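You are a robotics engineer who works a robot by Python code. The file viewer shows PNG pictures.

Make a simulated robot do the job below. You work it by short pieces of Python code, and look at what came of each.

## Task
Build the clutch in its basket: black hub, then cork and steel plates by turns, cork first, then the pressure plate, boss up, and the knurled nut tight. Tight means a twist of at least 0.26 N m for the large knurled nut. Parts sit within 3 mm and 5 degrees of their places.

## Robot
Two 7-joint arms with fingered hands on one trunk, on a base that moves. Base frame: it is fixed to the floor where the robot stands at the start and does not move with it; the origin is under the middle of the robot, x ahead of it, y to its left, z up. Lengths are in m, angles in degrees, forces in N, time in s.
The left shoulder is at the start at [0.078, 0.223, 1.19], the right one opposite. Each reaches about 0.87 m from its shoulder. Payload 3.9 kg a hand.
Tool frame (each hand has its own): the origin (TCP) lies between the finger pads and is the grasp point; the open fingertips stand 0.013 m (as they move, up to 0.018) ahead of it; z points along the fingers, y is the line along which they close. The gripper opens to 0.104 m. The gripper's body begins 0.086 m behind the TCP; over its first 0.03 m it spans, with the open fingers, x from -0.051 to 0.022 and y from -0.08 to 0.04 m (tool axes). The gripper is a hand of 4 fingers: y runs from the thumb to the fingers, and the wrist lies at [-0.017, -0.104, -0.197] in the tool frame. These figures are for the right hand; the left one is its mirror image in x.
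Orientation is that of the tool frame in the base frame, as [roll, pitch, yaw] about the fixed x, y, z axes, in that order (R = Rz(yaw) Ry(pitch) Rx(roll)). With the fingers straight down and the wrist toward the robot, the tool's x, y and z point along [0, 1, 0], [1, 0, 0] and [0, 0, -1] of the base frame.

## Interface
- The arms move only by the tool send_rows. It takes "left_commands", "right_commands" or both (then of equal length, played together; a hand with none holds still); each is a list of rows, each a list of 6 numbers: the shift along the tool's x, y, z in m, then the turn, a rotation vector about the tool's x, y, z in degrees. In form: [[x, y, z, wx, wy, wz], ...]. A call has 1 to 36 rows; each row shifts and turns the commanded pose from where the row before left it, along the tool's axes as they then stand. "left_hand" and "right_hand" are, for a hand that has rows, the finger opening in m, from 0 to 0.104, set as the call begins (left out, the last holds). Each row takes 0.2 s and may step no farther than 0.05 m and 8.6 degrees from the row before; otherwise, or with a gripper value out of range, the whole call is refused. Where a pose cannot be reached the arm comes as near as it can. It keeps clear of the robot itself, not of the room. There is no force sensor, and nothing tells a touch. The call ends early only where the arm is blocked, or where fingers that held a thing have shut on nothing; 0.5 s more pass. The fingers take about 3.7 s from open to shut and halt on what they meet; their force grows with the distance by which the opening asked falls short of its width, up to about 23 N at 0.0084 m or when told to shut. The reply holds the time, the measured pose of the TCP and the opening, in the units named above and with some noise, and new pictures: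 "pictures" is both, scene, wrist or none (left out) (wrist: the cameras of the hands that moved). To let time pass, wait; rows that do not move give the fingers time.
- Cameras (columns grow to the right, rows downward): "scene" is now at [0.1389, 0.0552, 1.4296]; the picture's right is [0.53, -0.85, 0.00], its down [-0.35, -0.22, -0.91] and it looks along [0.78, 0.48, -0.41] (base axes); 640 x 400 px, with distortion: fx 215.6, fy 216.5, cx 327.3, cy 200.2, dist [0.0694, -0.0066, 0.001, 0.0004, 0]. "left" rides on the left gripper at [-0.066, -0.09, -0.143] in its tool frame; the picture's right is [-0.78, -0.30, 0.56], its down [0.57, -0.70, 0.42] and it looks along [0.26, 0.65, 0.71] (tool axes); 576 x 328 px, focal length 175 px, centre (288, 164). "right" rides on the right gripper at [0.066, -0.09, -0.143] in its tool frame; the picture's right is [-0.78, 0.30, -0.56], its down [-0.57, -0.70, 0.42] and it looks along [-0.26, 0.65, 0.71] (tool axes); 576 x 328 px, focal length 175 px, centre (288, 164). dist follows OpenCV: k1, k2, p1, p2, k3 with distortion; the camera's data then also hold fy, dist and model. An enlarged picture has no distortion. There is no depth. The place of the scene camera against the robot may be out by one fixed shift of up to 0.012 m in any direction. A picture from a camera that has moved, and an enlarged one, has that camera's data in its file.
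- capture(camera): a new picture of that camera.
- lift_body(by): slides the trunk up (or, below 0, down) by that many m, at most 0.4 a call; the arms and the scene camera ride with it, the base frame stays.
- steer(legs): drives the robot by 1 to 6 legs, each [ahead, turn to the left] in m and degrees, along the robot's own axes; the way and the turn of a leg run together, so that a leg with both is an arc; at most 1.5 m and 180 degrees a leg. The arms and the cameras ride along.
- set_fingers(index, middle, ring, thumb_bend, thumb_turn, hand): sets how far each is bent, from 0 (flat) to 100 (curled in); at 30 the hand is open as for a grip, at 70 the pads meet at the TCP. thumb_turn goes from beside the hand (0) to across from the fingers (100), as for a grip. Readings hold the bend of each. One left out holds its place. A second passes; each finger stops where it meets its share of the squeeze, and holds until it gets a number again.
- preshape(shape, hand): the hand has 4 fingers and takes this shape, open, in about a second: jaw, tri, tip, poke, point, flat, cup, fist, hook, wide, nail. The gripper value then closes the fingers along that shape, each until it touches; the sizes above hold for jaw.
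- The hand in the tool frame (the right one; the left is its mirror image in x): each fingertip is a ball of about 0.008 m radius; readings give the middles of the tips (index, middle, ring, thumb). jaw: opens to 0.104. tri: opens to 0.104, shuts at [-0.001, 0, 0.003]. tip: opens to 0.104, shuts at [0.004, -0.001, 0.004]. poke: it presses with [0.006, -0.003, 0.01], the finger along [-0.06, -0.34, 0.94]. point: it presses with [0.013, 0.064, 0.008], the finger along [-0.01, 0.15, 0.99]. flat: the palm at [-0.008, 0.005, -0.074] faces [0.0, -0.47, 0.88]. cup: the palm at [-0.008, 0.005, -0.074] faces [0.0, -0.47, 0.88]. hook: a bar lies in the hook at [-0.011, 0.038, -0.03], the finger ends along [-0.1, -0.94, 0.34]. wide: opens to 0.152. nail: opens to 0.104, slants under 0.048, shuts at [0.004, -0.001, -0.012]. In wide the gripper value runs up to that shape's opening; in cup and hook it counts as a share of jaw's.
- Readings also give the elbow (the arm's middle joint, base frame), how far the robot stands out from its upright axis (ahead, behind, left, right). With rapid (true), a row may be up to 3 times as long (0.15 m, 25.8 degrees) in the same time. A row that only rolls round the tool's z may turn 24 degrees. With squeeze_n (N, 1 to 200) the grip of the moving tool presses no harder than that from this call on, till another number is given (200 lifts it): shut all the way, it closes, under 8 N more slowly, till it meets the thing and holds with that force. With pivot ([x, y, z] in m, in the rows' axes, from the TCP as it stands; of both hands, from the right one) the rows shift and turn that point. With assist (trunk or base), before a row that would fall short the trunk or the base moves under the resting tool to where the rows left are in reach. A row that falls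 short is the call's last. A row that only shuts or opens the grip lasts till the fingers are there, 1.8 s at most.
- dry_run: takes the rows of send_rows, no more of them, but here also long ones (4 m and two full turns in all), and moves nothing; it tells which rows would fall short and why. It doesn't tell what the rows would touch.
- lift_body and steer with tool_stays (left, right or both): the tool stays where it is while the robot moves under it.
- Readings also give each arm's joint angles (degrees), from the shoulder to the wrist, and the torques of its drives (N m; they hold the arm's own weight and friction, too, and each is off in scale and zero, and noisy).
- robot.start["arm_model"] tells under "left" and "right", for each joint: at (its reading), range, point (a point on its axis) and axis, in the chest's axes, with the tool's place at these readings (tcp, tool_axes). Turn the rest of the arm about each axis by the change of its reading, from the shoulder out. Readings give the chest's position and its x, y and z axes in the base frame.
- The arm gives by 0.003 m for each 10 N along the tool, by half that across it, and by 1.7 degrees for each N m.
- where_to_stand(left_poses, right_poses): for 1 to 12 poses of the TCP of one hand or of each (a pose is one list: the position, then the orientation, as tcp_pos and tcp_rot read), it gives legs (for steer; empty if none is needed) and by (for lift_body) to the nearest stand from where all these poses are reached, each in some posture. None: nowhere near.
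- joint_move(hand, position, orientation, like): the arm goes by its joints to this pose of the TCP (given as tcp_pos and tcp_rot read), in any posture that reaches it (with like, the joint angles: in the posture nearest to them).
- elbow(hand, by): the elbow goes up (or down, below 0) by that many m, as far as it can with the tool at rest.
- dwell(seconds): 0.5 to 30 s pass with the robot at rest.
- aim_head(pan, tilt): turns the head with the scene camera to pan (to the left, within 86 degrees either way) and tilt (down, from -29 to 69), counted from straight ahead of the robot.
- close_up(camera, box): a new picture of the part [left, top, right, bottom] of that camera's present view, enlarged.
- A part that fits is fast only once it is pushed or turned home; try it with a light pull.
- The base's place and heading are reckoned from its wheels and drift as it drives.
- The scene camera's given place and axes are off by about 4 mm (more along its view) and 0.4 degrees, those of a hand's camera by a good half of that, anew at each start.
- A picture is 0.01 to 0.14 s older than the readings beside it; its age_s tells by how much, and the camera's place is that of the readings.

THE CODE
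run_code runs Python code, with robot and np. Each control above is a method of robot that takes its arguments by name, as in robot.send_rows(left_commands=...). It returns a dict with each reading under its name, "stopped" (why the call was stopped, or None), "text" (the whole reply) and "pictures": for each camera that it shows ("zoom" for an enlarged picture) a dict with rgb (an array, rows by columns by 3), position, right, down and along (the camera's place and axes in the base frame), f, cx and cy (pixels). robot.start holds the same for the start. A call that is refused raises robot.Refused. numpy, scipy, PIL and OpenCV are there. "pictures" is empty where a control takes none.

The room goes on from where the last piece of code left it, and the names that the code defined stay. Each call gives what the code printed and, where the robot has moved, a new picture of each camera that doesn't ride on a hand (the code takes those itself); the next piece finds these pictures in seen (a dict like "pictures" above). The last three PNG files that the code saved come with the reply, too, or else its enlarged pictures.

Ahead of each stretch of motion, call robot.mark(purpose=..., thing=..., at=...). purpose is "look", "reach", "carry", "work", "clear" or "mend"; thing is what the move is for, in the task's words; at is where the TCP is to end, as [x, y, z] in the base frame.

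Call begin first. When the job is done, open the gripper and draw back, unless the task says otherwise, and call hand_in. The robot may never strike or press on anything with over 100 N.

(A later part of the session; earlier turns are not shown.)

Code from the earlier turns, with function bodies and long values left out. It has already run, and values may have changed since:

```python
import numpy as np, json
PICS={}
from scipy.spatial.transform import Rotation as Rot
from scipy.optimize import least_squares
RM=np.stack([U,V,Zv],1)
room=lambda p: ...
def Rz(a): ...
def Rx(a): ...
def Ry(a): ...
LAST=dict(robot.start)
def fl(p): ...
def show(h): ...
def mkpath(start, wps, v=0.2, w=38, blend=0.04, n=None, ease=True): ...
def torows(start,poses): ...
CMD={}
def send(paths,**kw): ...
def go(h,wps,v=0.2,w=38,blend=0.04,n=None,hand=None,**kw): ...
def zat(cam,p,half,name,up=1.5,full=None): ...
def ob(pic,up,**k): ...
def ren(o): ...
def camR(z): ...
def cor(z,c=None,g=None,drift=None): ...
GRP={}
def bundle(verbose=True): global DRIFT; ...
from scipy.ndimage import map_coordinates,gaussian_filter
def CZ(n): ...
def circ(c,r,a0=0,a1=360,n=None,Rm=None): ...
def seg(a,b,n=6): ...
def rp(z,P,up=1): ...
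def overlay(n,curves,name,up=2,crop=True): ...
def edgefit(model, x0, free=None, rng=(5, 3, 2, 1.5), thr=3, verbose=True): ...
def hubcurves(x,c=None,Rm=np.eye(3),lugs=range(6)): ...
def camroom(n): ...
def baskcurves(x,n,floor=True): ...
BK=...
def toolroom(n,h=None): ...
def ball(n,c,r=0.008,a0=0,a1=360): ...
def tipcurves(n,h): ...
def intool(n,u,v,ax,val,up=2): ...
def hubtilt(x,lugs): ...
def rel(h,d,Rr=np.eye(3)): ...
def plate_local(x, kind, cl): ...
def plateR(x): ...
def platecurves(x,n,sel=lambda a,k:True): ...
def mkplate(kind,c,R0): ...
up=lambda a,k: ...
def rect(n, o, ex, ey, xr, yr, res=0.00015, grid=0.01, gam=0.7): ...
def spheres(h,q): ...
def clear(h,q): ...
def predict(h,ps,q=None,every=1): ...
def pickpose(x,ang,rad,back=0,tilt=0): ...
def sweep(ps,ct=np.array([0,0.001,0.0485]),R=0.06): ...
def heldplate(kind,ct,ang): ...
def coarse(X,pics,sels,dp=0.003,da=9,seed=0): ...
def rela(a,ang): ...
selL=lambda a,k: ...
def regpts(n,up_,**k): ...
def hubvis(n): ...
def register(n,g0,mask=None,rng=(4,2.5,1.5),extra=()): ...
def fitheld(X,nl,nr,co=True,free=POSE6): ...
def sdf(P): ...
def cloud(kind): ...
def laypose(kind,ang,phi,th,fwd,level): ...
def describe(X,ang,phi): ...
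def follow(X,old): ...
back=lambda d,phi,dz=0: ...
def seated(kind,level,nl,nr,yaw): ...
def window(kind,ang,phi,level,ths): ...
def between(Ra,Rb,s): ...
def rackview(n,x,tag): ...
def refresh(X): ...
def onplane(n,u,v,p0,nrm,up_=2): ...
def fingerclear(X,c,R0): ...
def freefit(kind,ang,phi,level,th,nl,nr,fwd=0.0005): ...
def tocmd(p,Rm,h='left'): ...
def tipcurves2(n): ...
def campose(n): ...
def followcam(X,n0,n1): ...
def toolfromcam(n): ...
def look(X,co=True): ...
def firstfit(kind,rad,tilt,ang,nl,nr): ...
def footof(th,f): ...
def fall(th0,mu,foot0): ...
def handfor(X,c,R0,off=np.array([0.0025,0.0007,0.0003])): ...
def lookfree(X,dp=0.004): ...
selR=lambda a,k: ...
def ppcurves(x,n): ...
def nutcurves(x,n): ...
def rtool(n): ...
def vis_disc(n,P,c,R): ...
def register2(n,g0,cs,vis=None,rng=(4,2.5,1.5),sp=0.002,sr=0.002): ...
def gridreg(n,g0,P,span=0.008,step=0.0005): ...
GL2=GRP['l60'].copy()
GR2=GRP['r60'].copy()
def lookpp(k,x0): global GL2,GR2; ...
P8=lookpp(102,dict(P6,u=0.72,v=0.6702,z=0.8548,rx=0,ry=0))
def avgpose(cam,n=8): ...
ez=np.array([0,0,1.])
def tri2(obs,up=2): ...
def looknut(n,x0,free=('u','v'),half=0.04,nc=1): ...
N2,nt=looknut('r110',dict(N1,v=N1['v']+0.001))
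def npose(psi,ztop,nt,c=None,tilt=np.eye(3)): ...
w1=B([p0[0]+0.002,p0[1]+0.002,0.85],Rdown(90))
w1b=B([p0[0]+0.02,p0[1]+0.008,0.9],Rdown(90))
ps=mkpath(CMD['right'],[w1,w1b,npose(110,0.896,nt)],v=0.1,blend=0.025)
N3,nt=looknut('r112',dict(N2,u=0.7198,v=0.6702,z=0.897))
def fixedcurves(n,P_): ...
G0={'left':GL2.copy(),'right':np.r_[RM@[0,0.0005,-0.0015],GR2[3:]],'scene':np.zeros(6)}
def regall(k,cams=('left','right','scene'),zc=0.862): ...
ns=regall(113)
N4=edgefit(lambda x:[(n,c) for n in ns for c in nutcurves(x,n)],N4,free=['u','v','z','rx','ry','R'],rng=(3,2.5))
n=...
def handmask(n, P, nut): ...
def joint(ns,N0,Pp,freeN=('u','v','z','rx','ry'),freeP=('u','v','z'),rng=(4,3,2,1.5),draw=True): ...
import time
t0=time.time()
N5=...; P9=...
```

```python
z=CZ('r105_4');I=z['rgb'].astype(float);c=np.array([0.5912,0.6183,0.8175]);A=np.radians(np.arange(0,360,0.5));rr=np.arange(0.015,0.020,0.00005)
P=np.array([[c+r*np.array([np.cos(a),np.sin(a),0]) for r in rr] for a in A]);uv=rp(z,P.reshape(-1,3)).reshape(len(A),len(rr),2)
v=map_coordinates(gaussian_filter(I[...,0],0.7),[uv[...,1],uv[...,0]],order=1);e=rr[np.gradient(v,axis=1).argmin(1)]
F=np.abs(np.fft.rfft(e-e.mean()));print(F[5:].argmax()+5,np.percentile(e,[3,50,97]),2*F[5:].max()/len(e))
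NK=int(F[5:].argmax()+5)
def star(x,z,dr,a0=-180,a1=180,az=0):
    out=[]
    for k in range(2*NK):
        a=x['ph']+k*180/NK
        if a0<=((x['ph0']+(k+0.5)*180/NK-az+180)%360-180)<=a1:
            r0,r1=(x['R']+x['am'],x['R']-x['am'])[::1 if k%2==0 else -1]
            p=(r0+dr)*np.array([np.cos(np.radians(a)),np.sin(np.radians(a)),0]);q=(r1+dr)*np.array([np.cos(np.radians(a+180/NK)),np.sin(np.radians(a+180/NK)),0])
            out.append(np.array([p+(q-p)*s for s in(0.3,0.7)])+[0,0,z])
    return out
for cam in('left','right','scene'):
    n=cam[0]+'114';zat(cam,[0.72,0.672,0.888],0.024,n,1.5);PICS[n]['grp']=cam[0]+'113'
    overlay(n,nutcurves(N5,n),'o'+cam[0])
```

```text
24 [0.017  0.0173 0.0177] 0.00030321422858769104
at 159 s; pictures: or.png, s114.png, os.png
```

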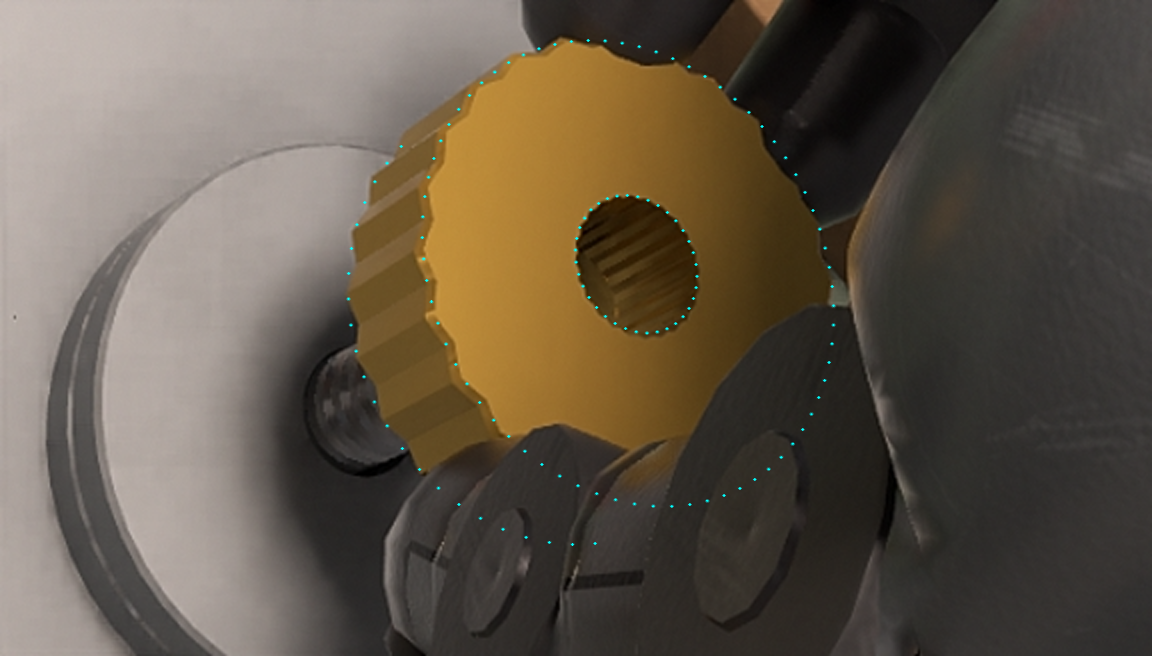

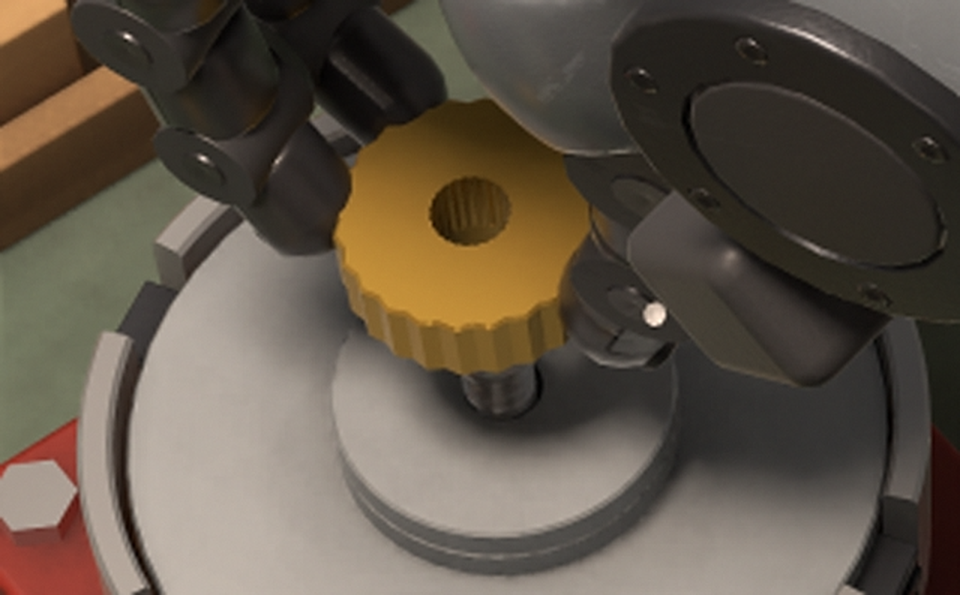

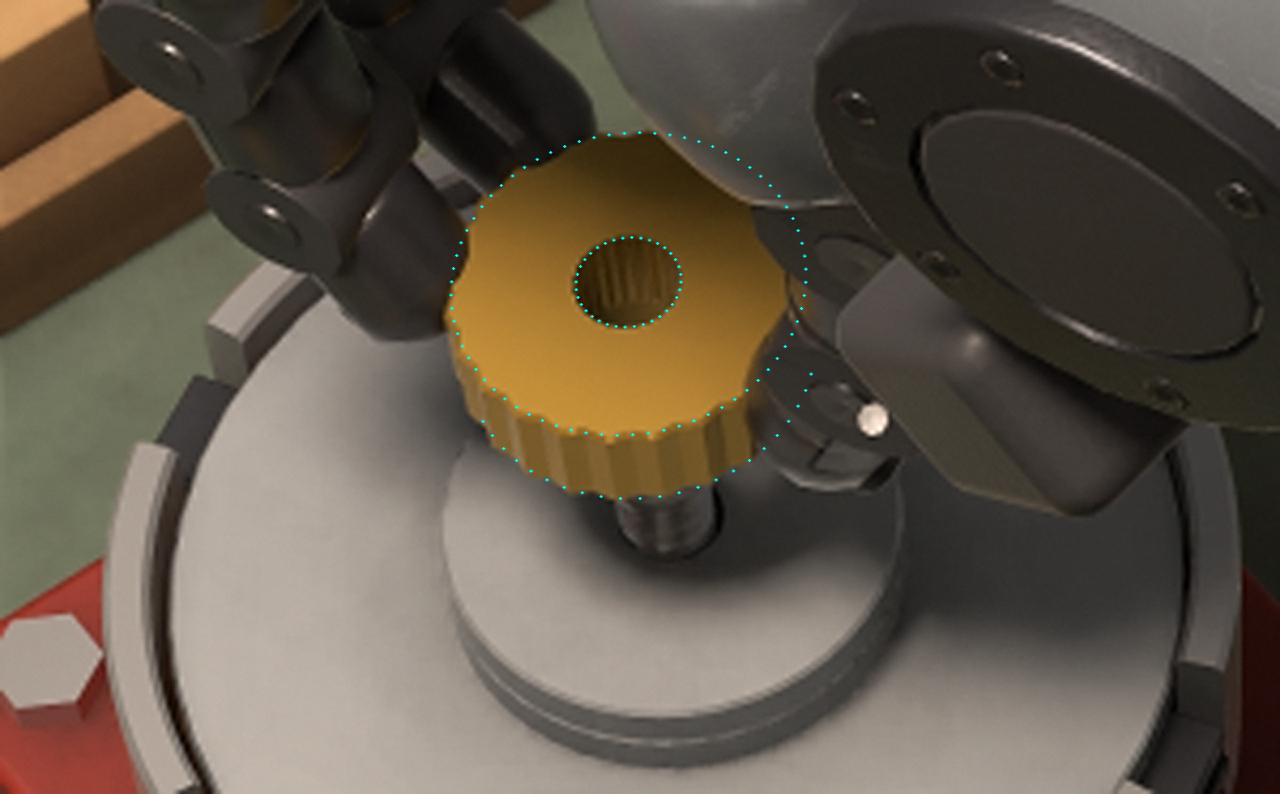

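```python
def ridgetilt(n,x,span=(-55,55)):
    z=CZ(n);I=gaussian_filter(z['rgb'][...,0].astype(float),0.6);c=np.array([x['u'],x['v'],x['z']]);cp=camroom(n)-c;az=np.degrees(np.arctan2(cp[1],cp[0]))
    A=np.radians(az+np.arange(span[0],span[1],0.25));Z=-np.arange(0.002,0.0105,0.0004);ax=Rz(az)@[1,0,0.];side=Rz(az)@[0,1,0.]
    P=np.stack(np.broadcast_arrays(0.0176*np.cos(A)[:,None],0.0176*np.sin(A)[:,None],Z[None]),-1)
    Q0=Rx(x['rx'])@Ry(x['ry']);uv=rp(z,P.reshape(-1,3)@Q0.T+c).reshape(len(A),len(Z),2)
    col=[map_coordinates(z['rgb'][...,k].astype(float),[uv[...,1],uv[...,0]],order=1) for k in range(3)]
    good=((col[0]-col[2])>0.33*col[0]).all(1);good=np.convolve(good,np.ones(17),'same')>16.5
    ts=np.arange(-6,6.01,0.1);sc=[]
    for t in ts:
        Q=Rot.from_rotvec(np.radians(t)*ax).as_matrix()@Q0;uv=rp(z,P.reshape(-1,3)@Q.T+c).reshape(len(A),len(Z),2)
        v=map_coordinates(I,[uv[...,1],uv[...,0]],order=1).mean(1);sc.append((np.gradient(v)[good]**2).sum())
    t=ts[np.argmax(gaussian_filter(np.array(sc),3))];a=Rot.from_rotvec(np.radians(t)*ax).as_matrix()@Q0@ez
    m=A[good].mean() if good.any() else np.radians(az);pm=c+0.0176*np.array([np.cos(m),np.sin(m),0]);nrm=np.cross(a,camroom(n)-pm);nrm/=np.linalg.norm(nrm)
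    print(n,'az',round(az),'t',round(t,1),'cols',good.sum());return nrm*np.sqrt(good.sum())
def axisfit(ns,x):
    M=np.array([ridgetilt(n,x) for n in ns]);s=np.linalg.lstsq(M[:,:2],-M[:,2],rcond=None)[0]
    print('rx',np.degrees(-s[1]).round(2),'ry',np.degrees(s[0]).round(2),'res',np.degrees((M@np.r_[s,1])/np.maximum(np.linalg.norm(M,axis=1),1e-9)).round(2));return np.degrees(-s[1]),np.degrees(s[0])
rx,ry=axisfit(['l114','r114','s114'],N5)
```

```text
l114 az 155 t -0.3 cols 223
r114 az -107 t -1.3 cols 287
s114 az -120 t -0.0 cols 350
rx 1.58 ry -2.52 res [-0.25 -0.75  0.59]
at 159 s; pictures: none, as the robot has not moved
```

```python
def piv(d,Rr=np.eye(3),pt=None,start=None):
    s=CMD['right'] if start is None else start;pt=nt if pt is None else pt
    c=s[0]+s[1]@pt;R2=RM@Rr@RM.T@s[1];return c+RM@np.array(d,float)-R2@pt,R2
def measure(k,N0,cams=('left','right','scene'),tilt=True,draw=True,freeN=('u','v','z')):
    ns=[]
    for cam in cams:
        n=cam[0]+str(k);zat(cam,[0.72,0.67,0.86],0.066,n,1.5);PICS[n]['grp']=n;GRP[n]=G0[cam].copy()
        P=np.concatenate(fixedcurves(n,P9));P=P[handmask(n,P,N0)]
        GRP[n]=gridreg(n,G0[cam],P,span=0.003,step=0.0005);ns.append(n)
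    N=edgefit(lambda x:[(n,c) for n in ns for c in nutcurves(x,n)[:1]],N0,free=['u','v','z'],rng=(8,5,3,2),verbose=False)
    N,_=joint(ns,N,P9,freeN=freeN,freeP=('u','v','z'),rng=(3,2,1.5),draw=False)
    if tilt:
        for cam in cams:
            n=cam[0]+str(k)+'z';zat(cam,[N['u'],N['v'],N['z']-0.006],0.026,n,1.5);PICS[n]['grp']=cam[0]+str(k)
        N['rx'],N['ry']=axisfit([n+'z' for n in ns],N)
    if draw:
        for i,n in enumerate(ns): overlay(n+('z' if tilt else ''),nutcurves(N,n)+fixedcurves(n,P9),'o%d'%(i+1))
    return N
import io,contextlib
_gr=gridreg
def gridreg(*a,**k):
    with contextlib.redirect_stdout(io.StringIO()): return _gr(*a,**k)
G0={'left':GRP['l113'].copy(),'right':GRP['r113'].copy(),'scene':GRP['s113'].copy()}
go('right',[piv([-0.0001,-0.0015,-0.0075],Rx(-1.4)@Ry(2.4))],v=0.02)
show('right')
N6=measure(115,dict(N5,u=0.7198,v=0.6703,z=0.8871,rx=0,ry=0))
```

```text
right err mm(room) [ 0.  -0.   0.5] deg [ 0.01 -0.03 -0.16]
right t 159.9 room [0.7175 0.6717 0.8884] base [0.9552 0.2313 0.8884] [-179.5, -2.7, 170.3] gap 0.0269 
  q [46.8, 18.9, -65.2, 88.9, 50.4, -53.0, 3.4] elbow [0.83  0.238 1.109] tq [16.39, -0.96, 8.1, 7.13, -0.54, 1.01, 0.0]
nut {'u': 0.7201, 'v': 0.6706, 'z': 0.8871} plate {'u': 0.7199, 'v': 0.6695, 'z': 0.8532} {'l115': [-1.0, 0.3, -1.8], 'r115': [1.8, 0.1, -1.2], 's115': [0.3, 0.1, 0.4]} med 0.27
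l115z az 155 t 0.2 cols 226
r115z az -105 t -0.7 cols 279
s115z az -120 t -0.4 cols 359
rx 0.01 ry 0.57 res [-0.05 -0.14  0.1 ]
at 160 s; pictures: scene, o1.png, o2.png, o3.png
```

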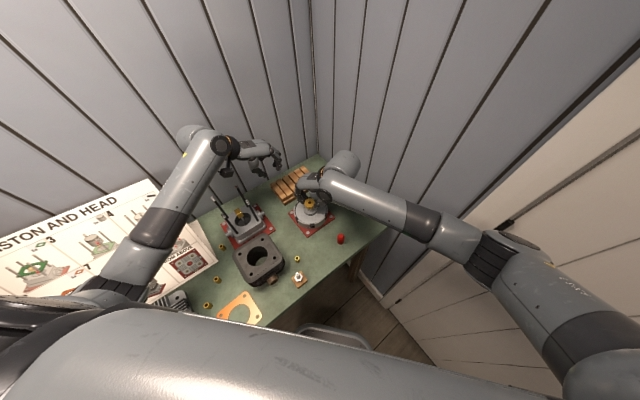

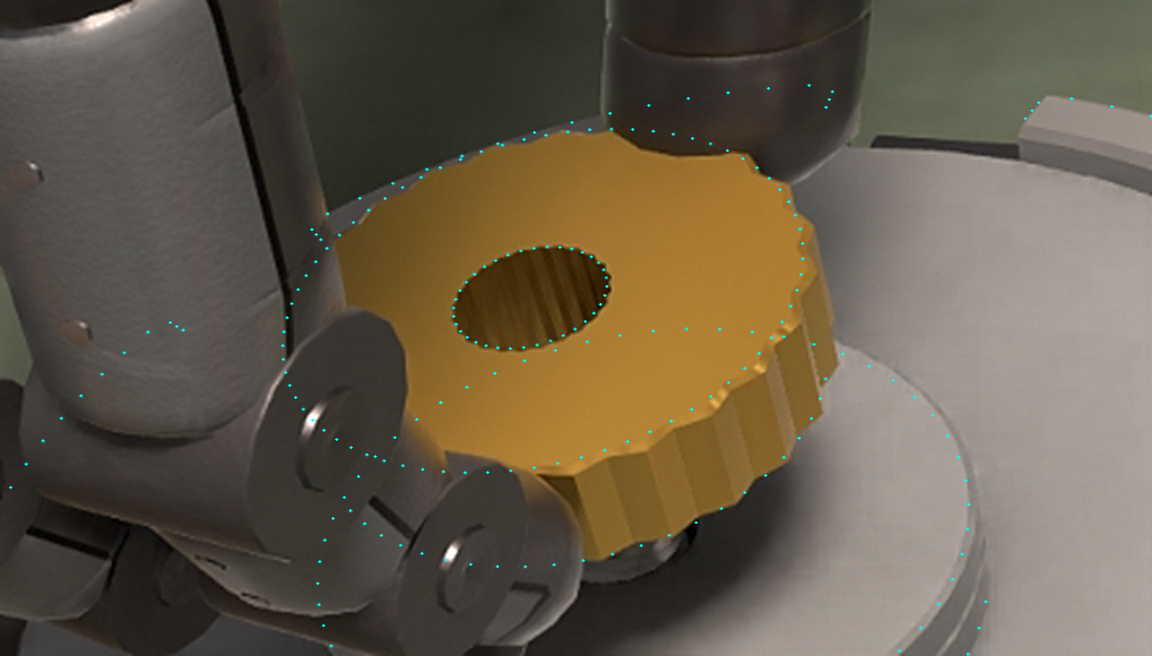

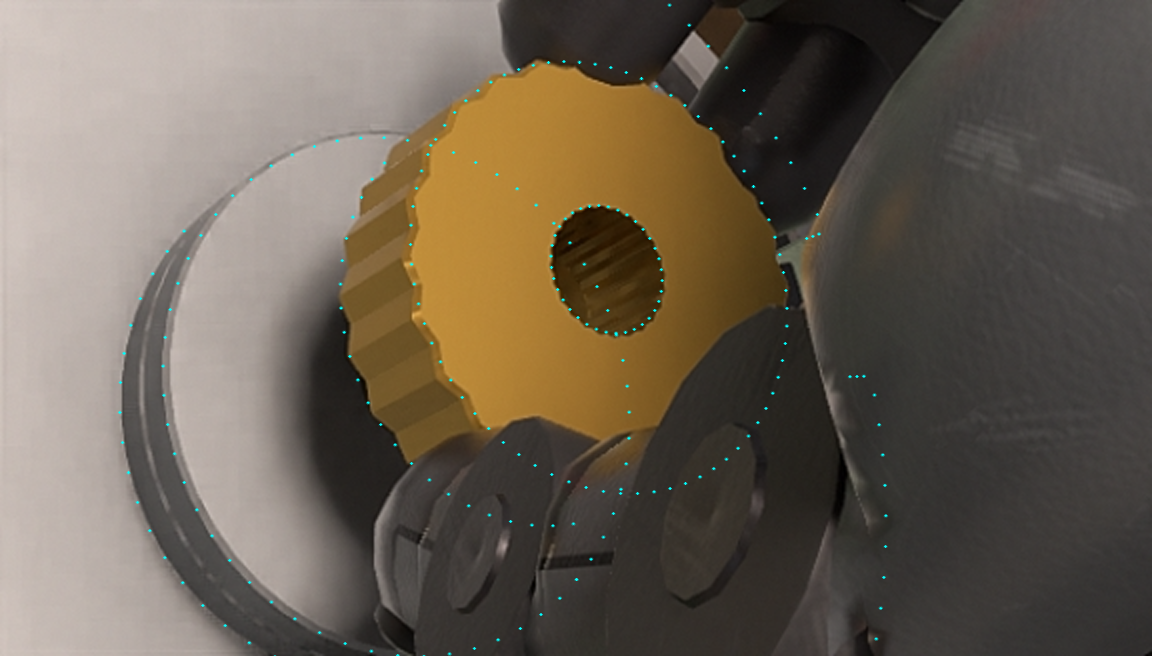

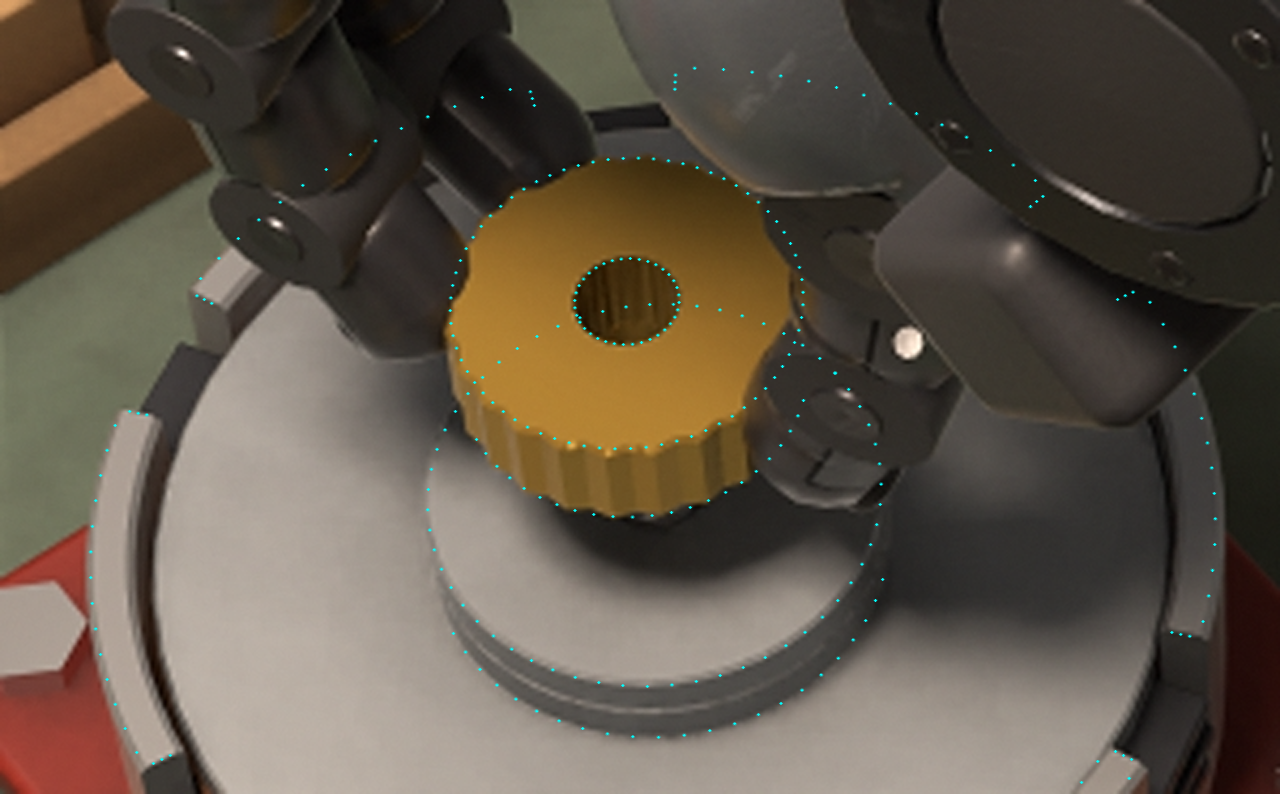

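```python
go('right',[piv([-0.0002,-0.0003,-0.006],Ry(-0.3))],v=0.012)
show('right');print(LAST['right_fingertips'])
N7=measure(116,dict(N6,u=0.7198,v=0.6702,z=0.882,rx=0,ry=0))
```

```text
right err mm(room) [0.  0.8 2.2] deg [ 0.01  0.27 -0.16]
right t 161.2 room [0.7173 0.6722 0.8841] base [0.9553 0.2319 0.8841] [-179.5, -2.7, 170.3] gap 0.0269 
  q [46.4, 18.6, -65.5, 88.3, 50.2, -52.4, 3.2] elbow [0.826 0.237 1.106] tq [15.67, -0.72, 7.91, 7.43, -0.62, 1.09, 0.01]
[[0.0088, 0.0206, 0.0043], [-0.0109, 0.0194, 0.0042], [-0.03, -0.0038, -0.064], [0.0004, -0.0257, 0.0026]]
nut {'u': 0.7197, 'v': 0.6702, 'z': 0.8812} plate {'u': 0.72, 'v': 0.6696, 'z': 0.8531} {'l116': [-0.9, 0.2, -1.8], 'r116': [1.5, -1.1, -1.3], 's116': [0.2, 0.1, 0.3]} med 0.28
l116z az 155 t 0.5 cols 224
r116z az -105 t 3.0 cols 279
s116z az -120 t -0.1 cols 360
rx -0.2 ry -1.22 res [ 0.88  1.74 -1.26]
at 161 s; pictures: scene, o1.png, o2.png, o3.png
```

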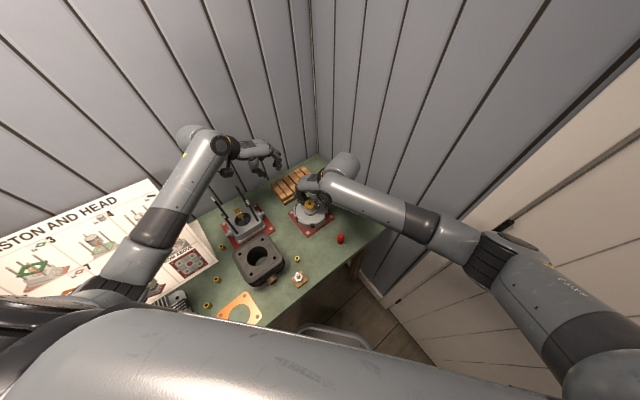

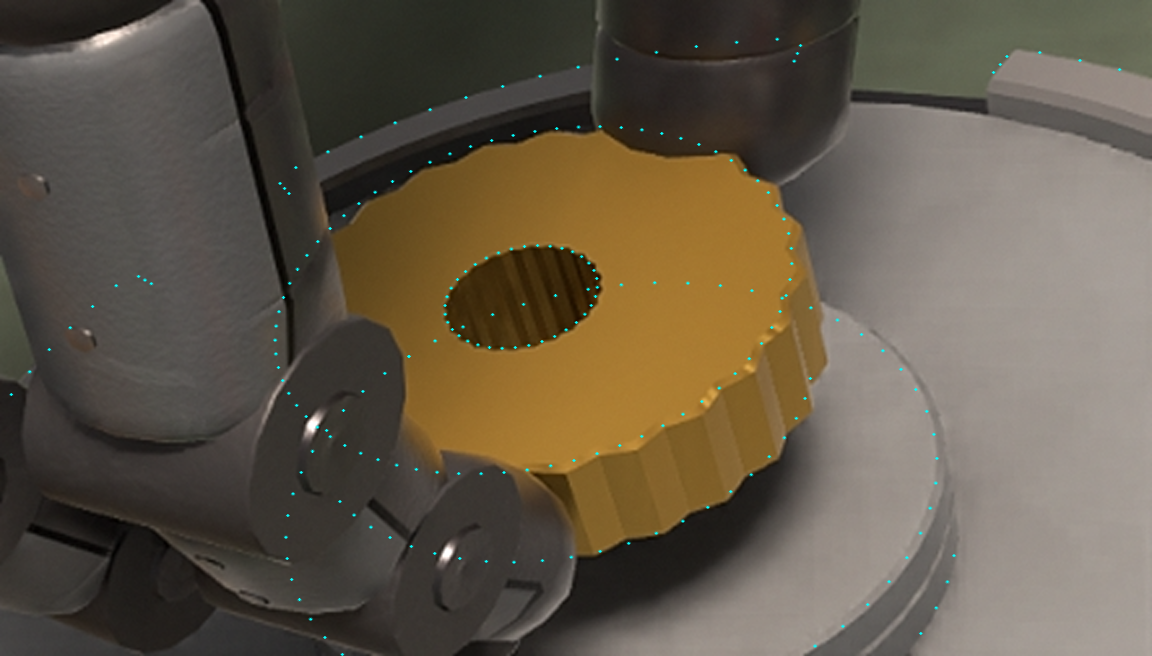

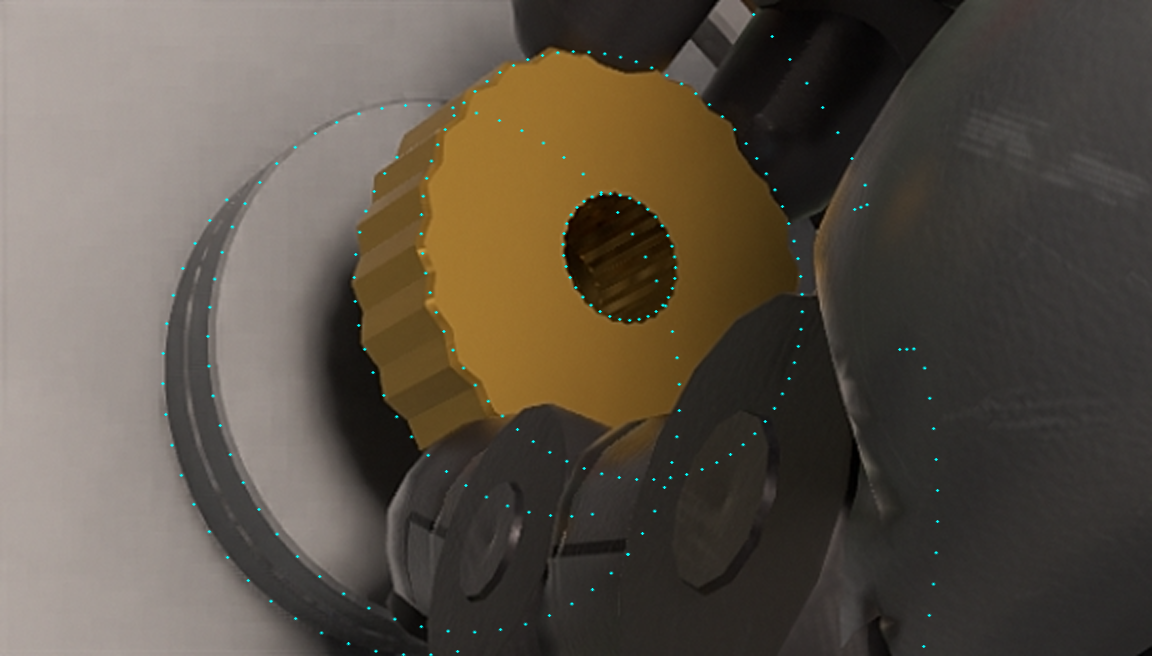

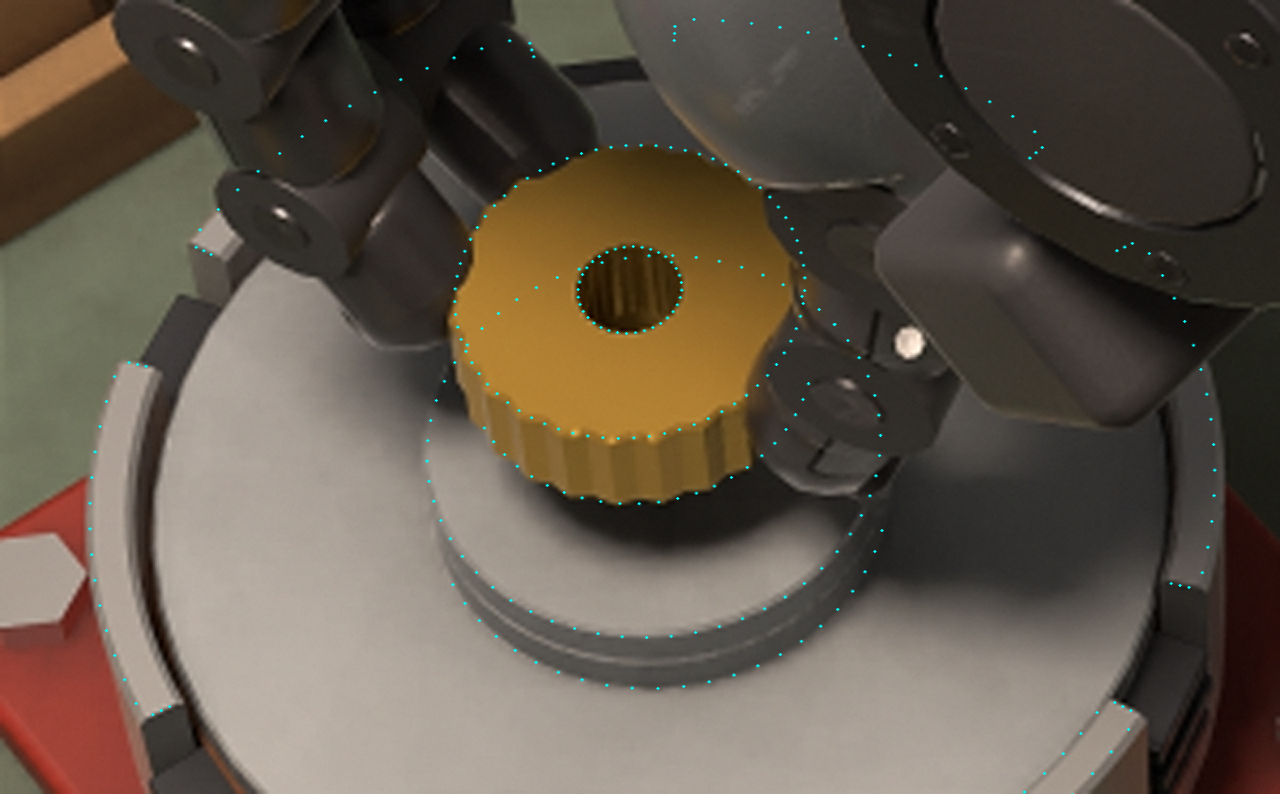

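```python
go('right',[piv([0,0,-0.004])],v=0.01)
show('right');print(LAST['right_fingertips'])
N8=measure(117,dict(N7,z=0.878,rx=0,ry=0))
```

```text
right err mm(room) [0.4 0.5 2.9] deg [ 0.01  0.27 -0.26]
right t 162.3 room [0.7177 0.6719 0.8808] base [0.9555 0.2314 0.8808] [-179.5, -2.7, 170.2] gap 0.0264 
  q [47.0, 18.9, -66.6, 87.8, 50.6, -51.3, 3.5] elbow [0.828 0.239 1.106] tq [15.34, -1.16, 8.2, 6.97, -0.62, 1.12, -0.03]
[[0.0088, 0.0206, 0.0043], [-0.0109, 0.0194, 0.0042], [-0.03, -0.0038, -0.064], [0.0004, -0.0257, 0.0026]]
nut {'u': 0.72, 'v': 0.6707, 'z': 0.8775} plate {'u': 0.72, 'v': 0.6696, 'z': 0.8532} {'l117': [-0.8, 0.3, -1.8], 'r117': [0.8, -0.3, -0.4], 's117': [0.3, 0.2, 0.1]} med 0.31
l117z az 155 t 1.6 cols 223
r117z az -105 t 4.6 cols 278
s117z az -120 t -0.3 cols 360
rx -0.75 ry -1.6 res [ 1.62  2.88 -2.06]
at 162 s; pictures: scene, o1.png, o2.png, o3.png
```

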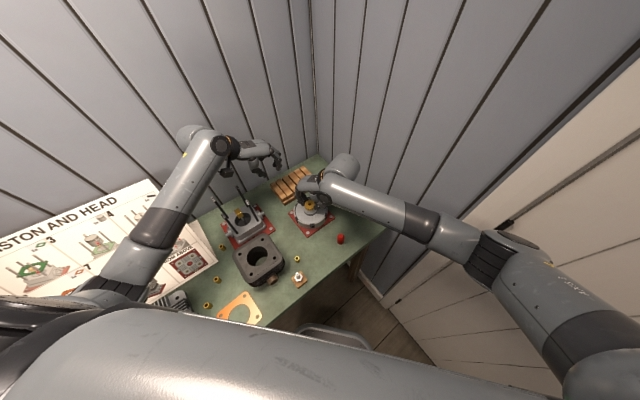

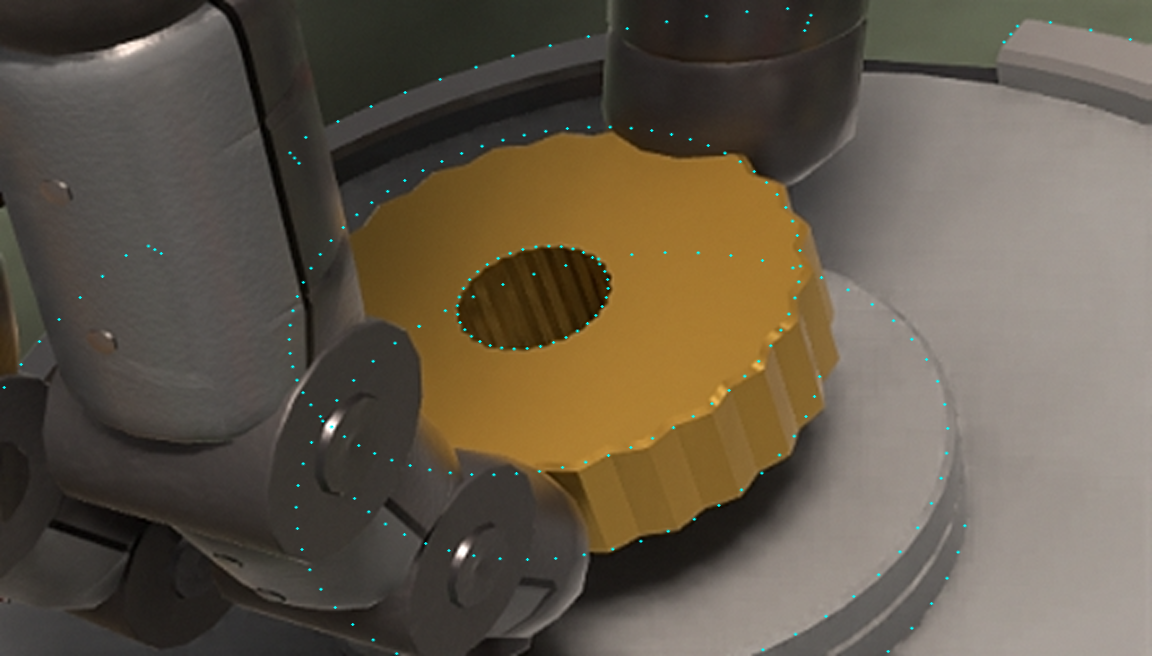

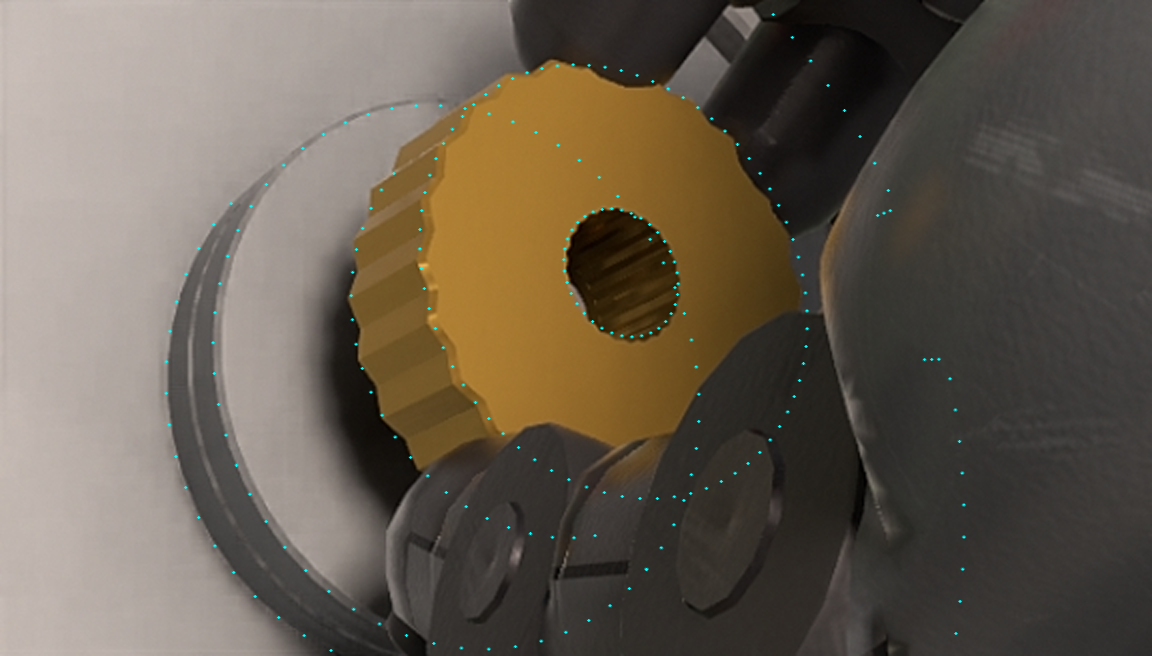

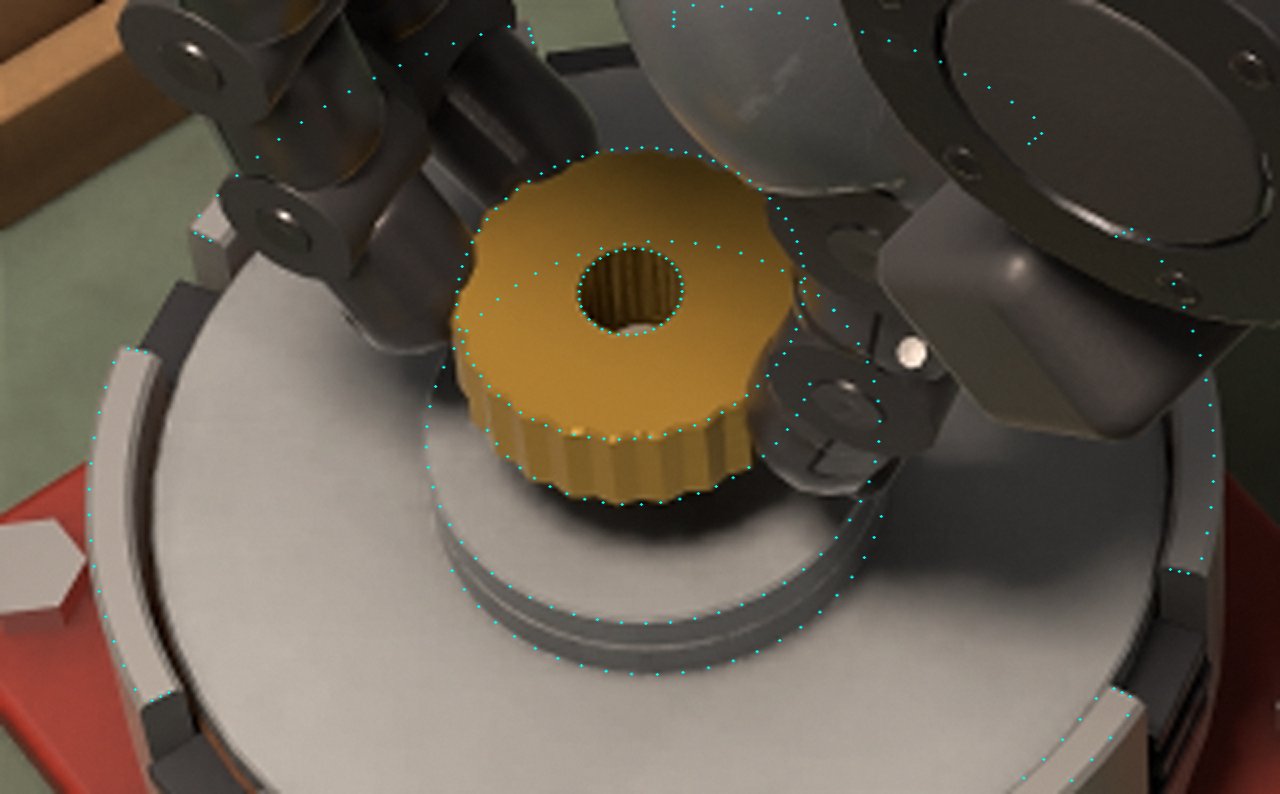

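```python
go('right',[piv([0,-0.0002,-0.004])],v=0.01)
show('right');print(LAST['right_fingertips'])
N9=measure(118,dict(N8,z=0.875,rx=0,ry=0))
```

```text
right err mm(room) [-0.9  0.6  4.6] deg [ 0.23  0.24 -0.27]
right t 163.5 room [0.7163 0.6718 0.8785] base [0.9543 0.232  0.8785] [-179.7, -2.6, 170.2] gap 0.0264 
  q [46.8, 18.8, -66.6, 87.5, 50.4, -51.0, 3.4] elbow [0.826 0.238 1.108] tq [14.25, -0.65, 6.28, 5.79, -0.37, 0.84, -0.04]
[[0.0084, 0.0192, 0.0042], [-0.0109, 0.0194, 0.0042], [-0.03, -0.0038, -0.064], [0.0004, -0.0257, 0.0026]]
nut {'u': 0.7198, 'v': 0.6701, 'z': 0.8764} plate {'u': 0.72, 'v': 0.6695, 'z': 0.8531} {'l118': [-0.8, 0.3, -2.0], 'r118': [0.2, -0.8, -1.4], 's118': [0.5, 0.7, -0.6]} med 0.27
l118z az 155 t -0.2 cols 223
r118z az -105 t 3.7 cols 260
s118z az -120 t 1.0 cols 357
rx -0.17 ry -2.17 res [ 0.67  1.48 -0.99]
at 164 s; pictures: scene, o1.png, o2.png, o3.png
```

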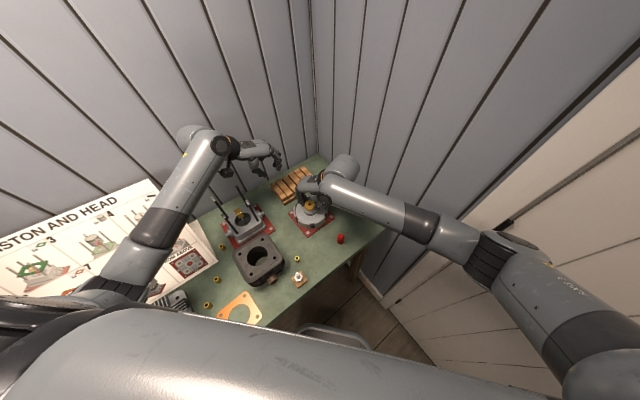

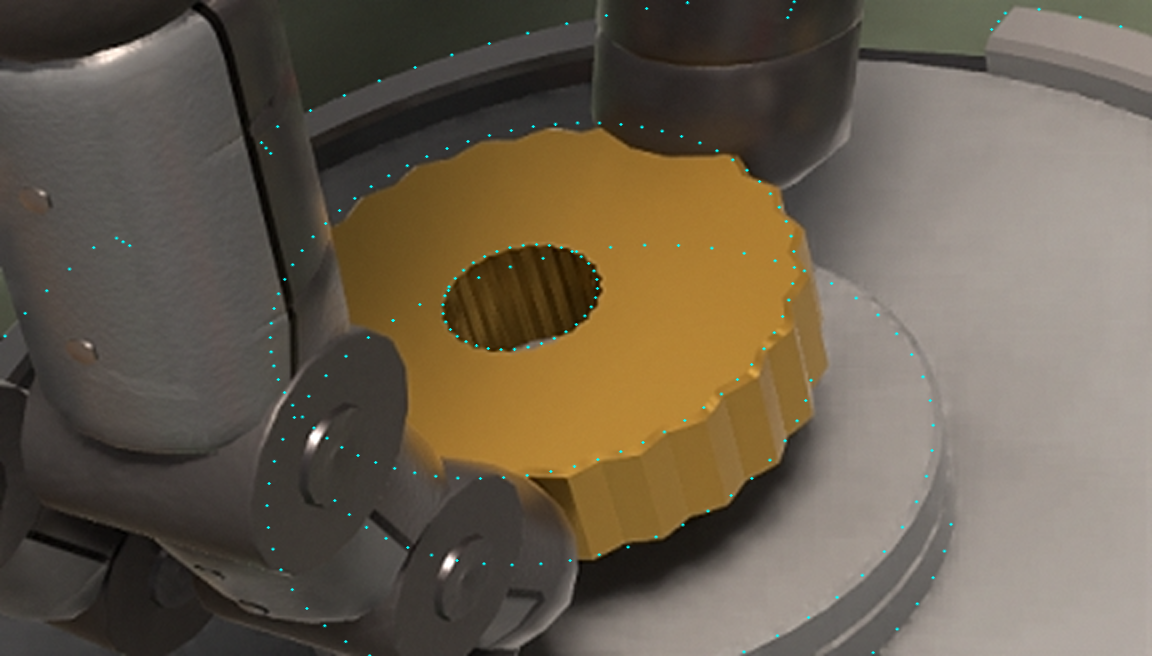

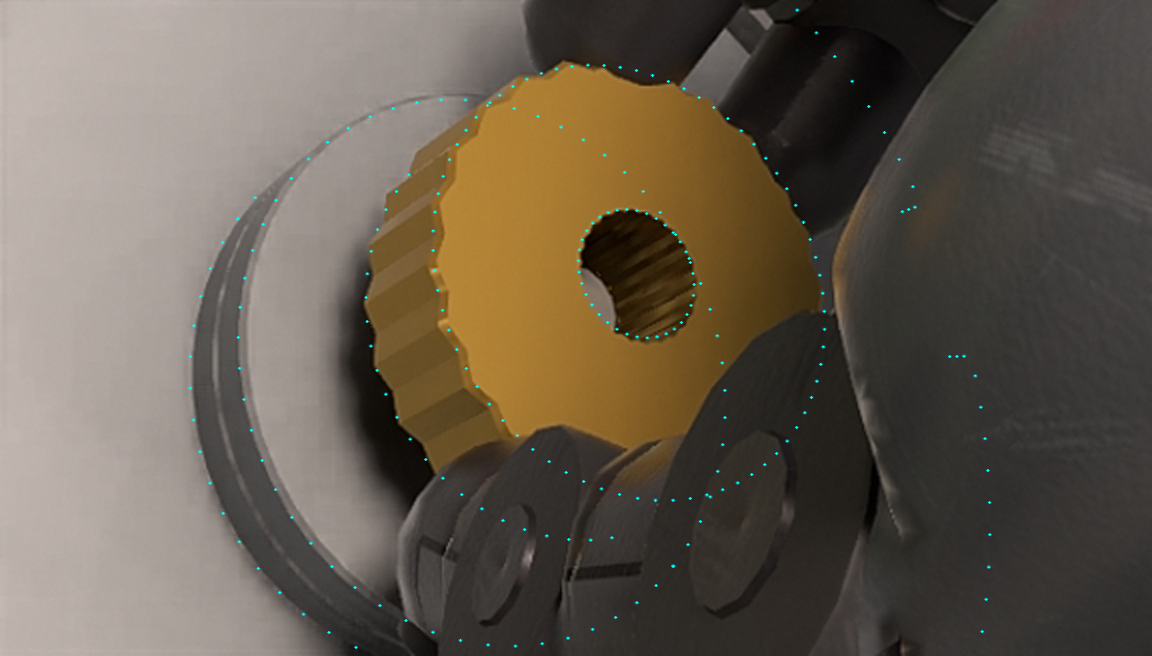

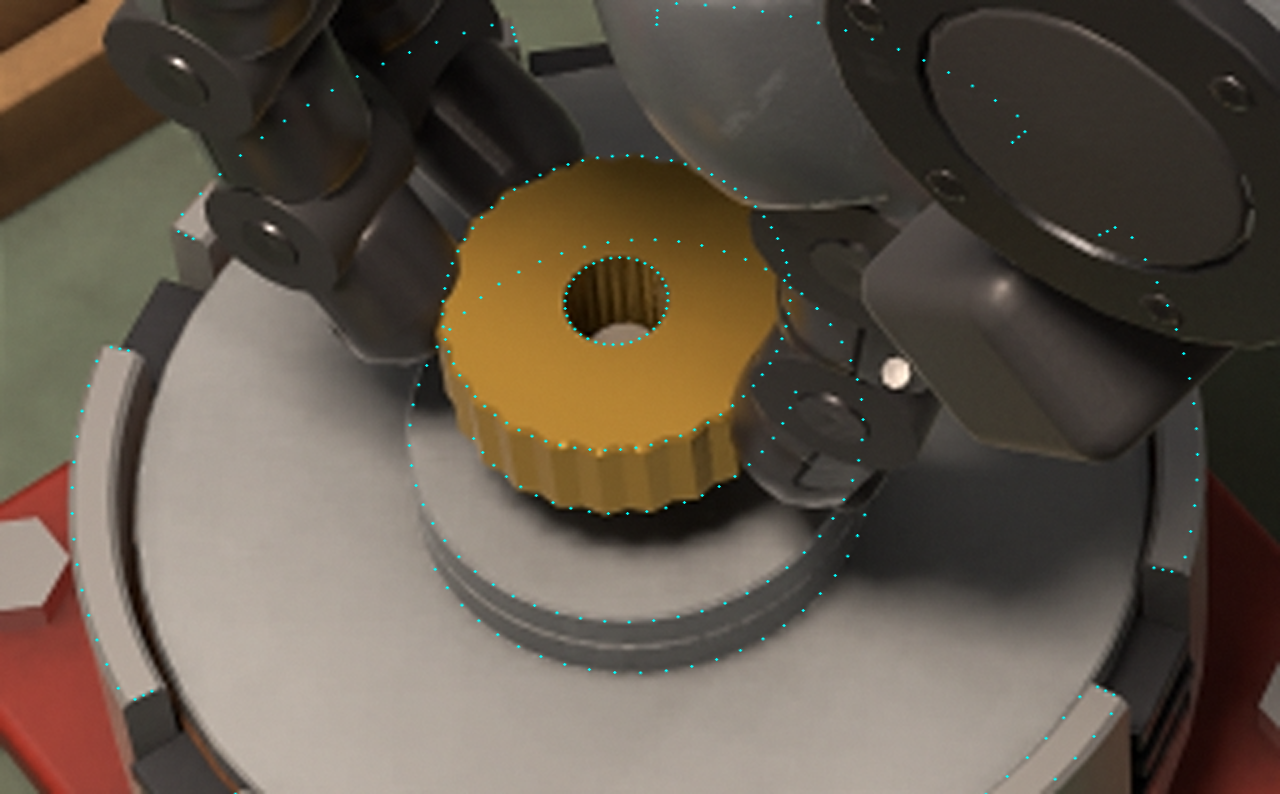

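```python
def ease(total,mx):
    n=int(np.ceil(abs(total)/mx+1));w=np.ones(n);w[0]=w[-1]=0.5
    return np.cumsum(w)/w.sum()
def turn(da,dz=0,mx=8.3): return [piv([0,0,dz*s],Rz(da*s)) for s in ease(da,mx)]
def psi_(Rm): y=room(Rm[:,1]);return np.degrees(np.arctan2(y[1],y[0]))
print('cmd nut centre',room(CMD['right'][0]+CMD['right'][1]@nt))
ps=turn(-90,0.0003);predict('right',ps,every=3)
print(robot.dry_run(right_commands=torows(CMD['right'],ps))['text'][:60])
robot.mark(purpose='work',thing='large knurled nut',at=fl(ps[-1][0]))
send({'right':ps});show('right');print(LAST['right_fingertips'])
N10=measure(119,dict(N9,z=0.876,rx=0,ry=0),cams=('left','right'))
```

```text
cmd nut centre [0.7192 0.6685 0.8742]
0 [ 45.  18. -67.  88.  46. -51.   9.] 0.0 elbow [0.82 0.23 1.1 ] {'side': 0.026, 'back': 0.2, 'stud': 0.142, 'cyl': 0.154, 'poster': 0.308, 'arm': 0.105}
3 [ 38.  14. -65.  89.  20. -59.  38.] 0.0 elbow [0.79 0.22 1.07] {'side': 0.057, 'back': 0.207, 'stud': 0.148, 'cyl': 0.148, 'poster': 0.287, 'arm': 0.111}
6 [ 33.   7. -64.  86.   2. -71.  62.] 0.0 elbow [0.75 0.23 1.05] {'side': 0.095, 'back': 0.215, 'stud': 0.107, 'cyl': 0.13, 'poster': 0.246, 'arm': 0.102}
9 [ 32.  -2. -63.  78.  -8. -84.  82.] 0.0 elbow [0.72 0.26 1.05] {'side': 0.134, 'back': 0.222, 'stud': 0.073, 'cyl': 0.112, 'poster': 0.218, 'arm': 0.067}
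11 [ 32.  -7. -61.  72. -12. -90.  91.] 0.0 elbow [0.7  0.27 1.05] {'side': 0.153, 'back': 0.202, 'stud': 0.064, 'cyl': 0.108, 'poster': 0.212, 'arm': 0.056}
every row is in reach
right fingertips at the last pose, as 
right err mm(room) [-2.1  1.1  2.6] deg [ 0.17 -0.04  0.24]
right t 166.3 room [0.7198 0.6715 0.8768] base [0.9572 0.23   0.8768] [-179.5, -2.6, 80.7] gap 0.0263 
  q [39.1, -2.2, -68.3, 75.2, -1.6, -91.3, 97.8] elbow [0.73  0.28  1.067] tq [11.82, -2.69, 4.71, 5.62, -0.98, -0.13, 0.03]
[[0.0081, 0.0187, 0.0038], [-0.0109, 0.0194, 0.0042], [-0.03, -0.0038, -0.064], [-0.0013, -0.0263, 0.0028]]
nut {'u': 0.7194, 'v': 0.6703, 'z': 0.8765} plate {'u': 0.7199, 'v': 0.6696, 'z': 0.8532} {'l119': [0.7, 1.0, -1.3], 'r119': [1.4, 2.3, -0.9]} med 0.23
l119z az 155 t 0.1 cols 343
r119z az 165 t -0.1 cols 283
rx 0.28 ry 0.88 res [0. 0.]
at 166 s; pictures: scene, r119z.png, o1.png, o2.png
```

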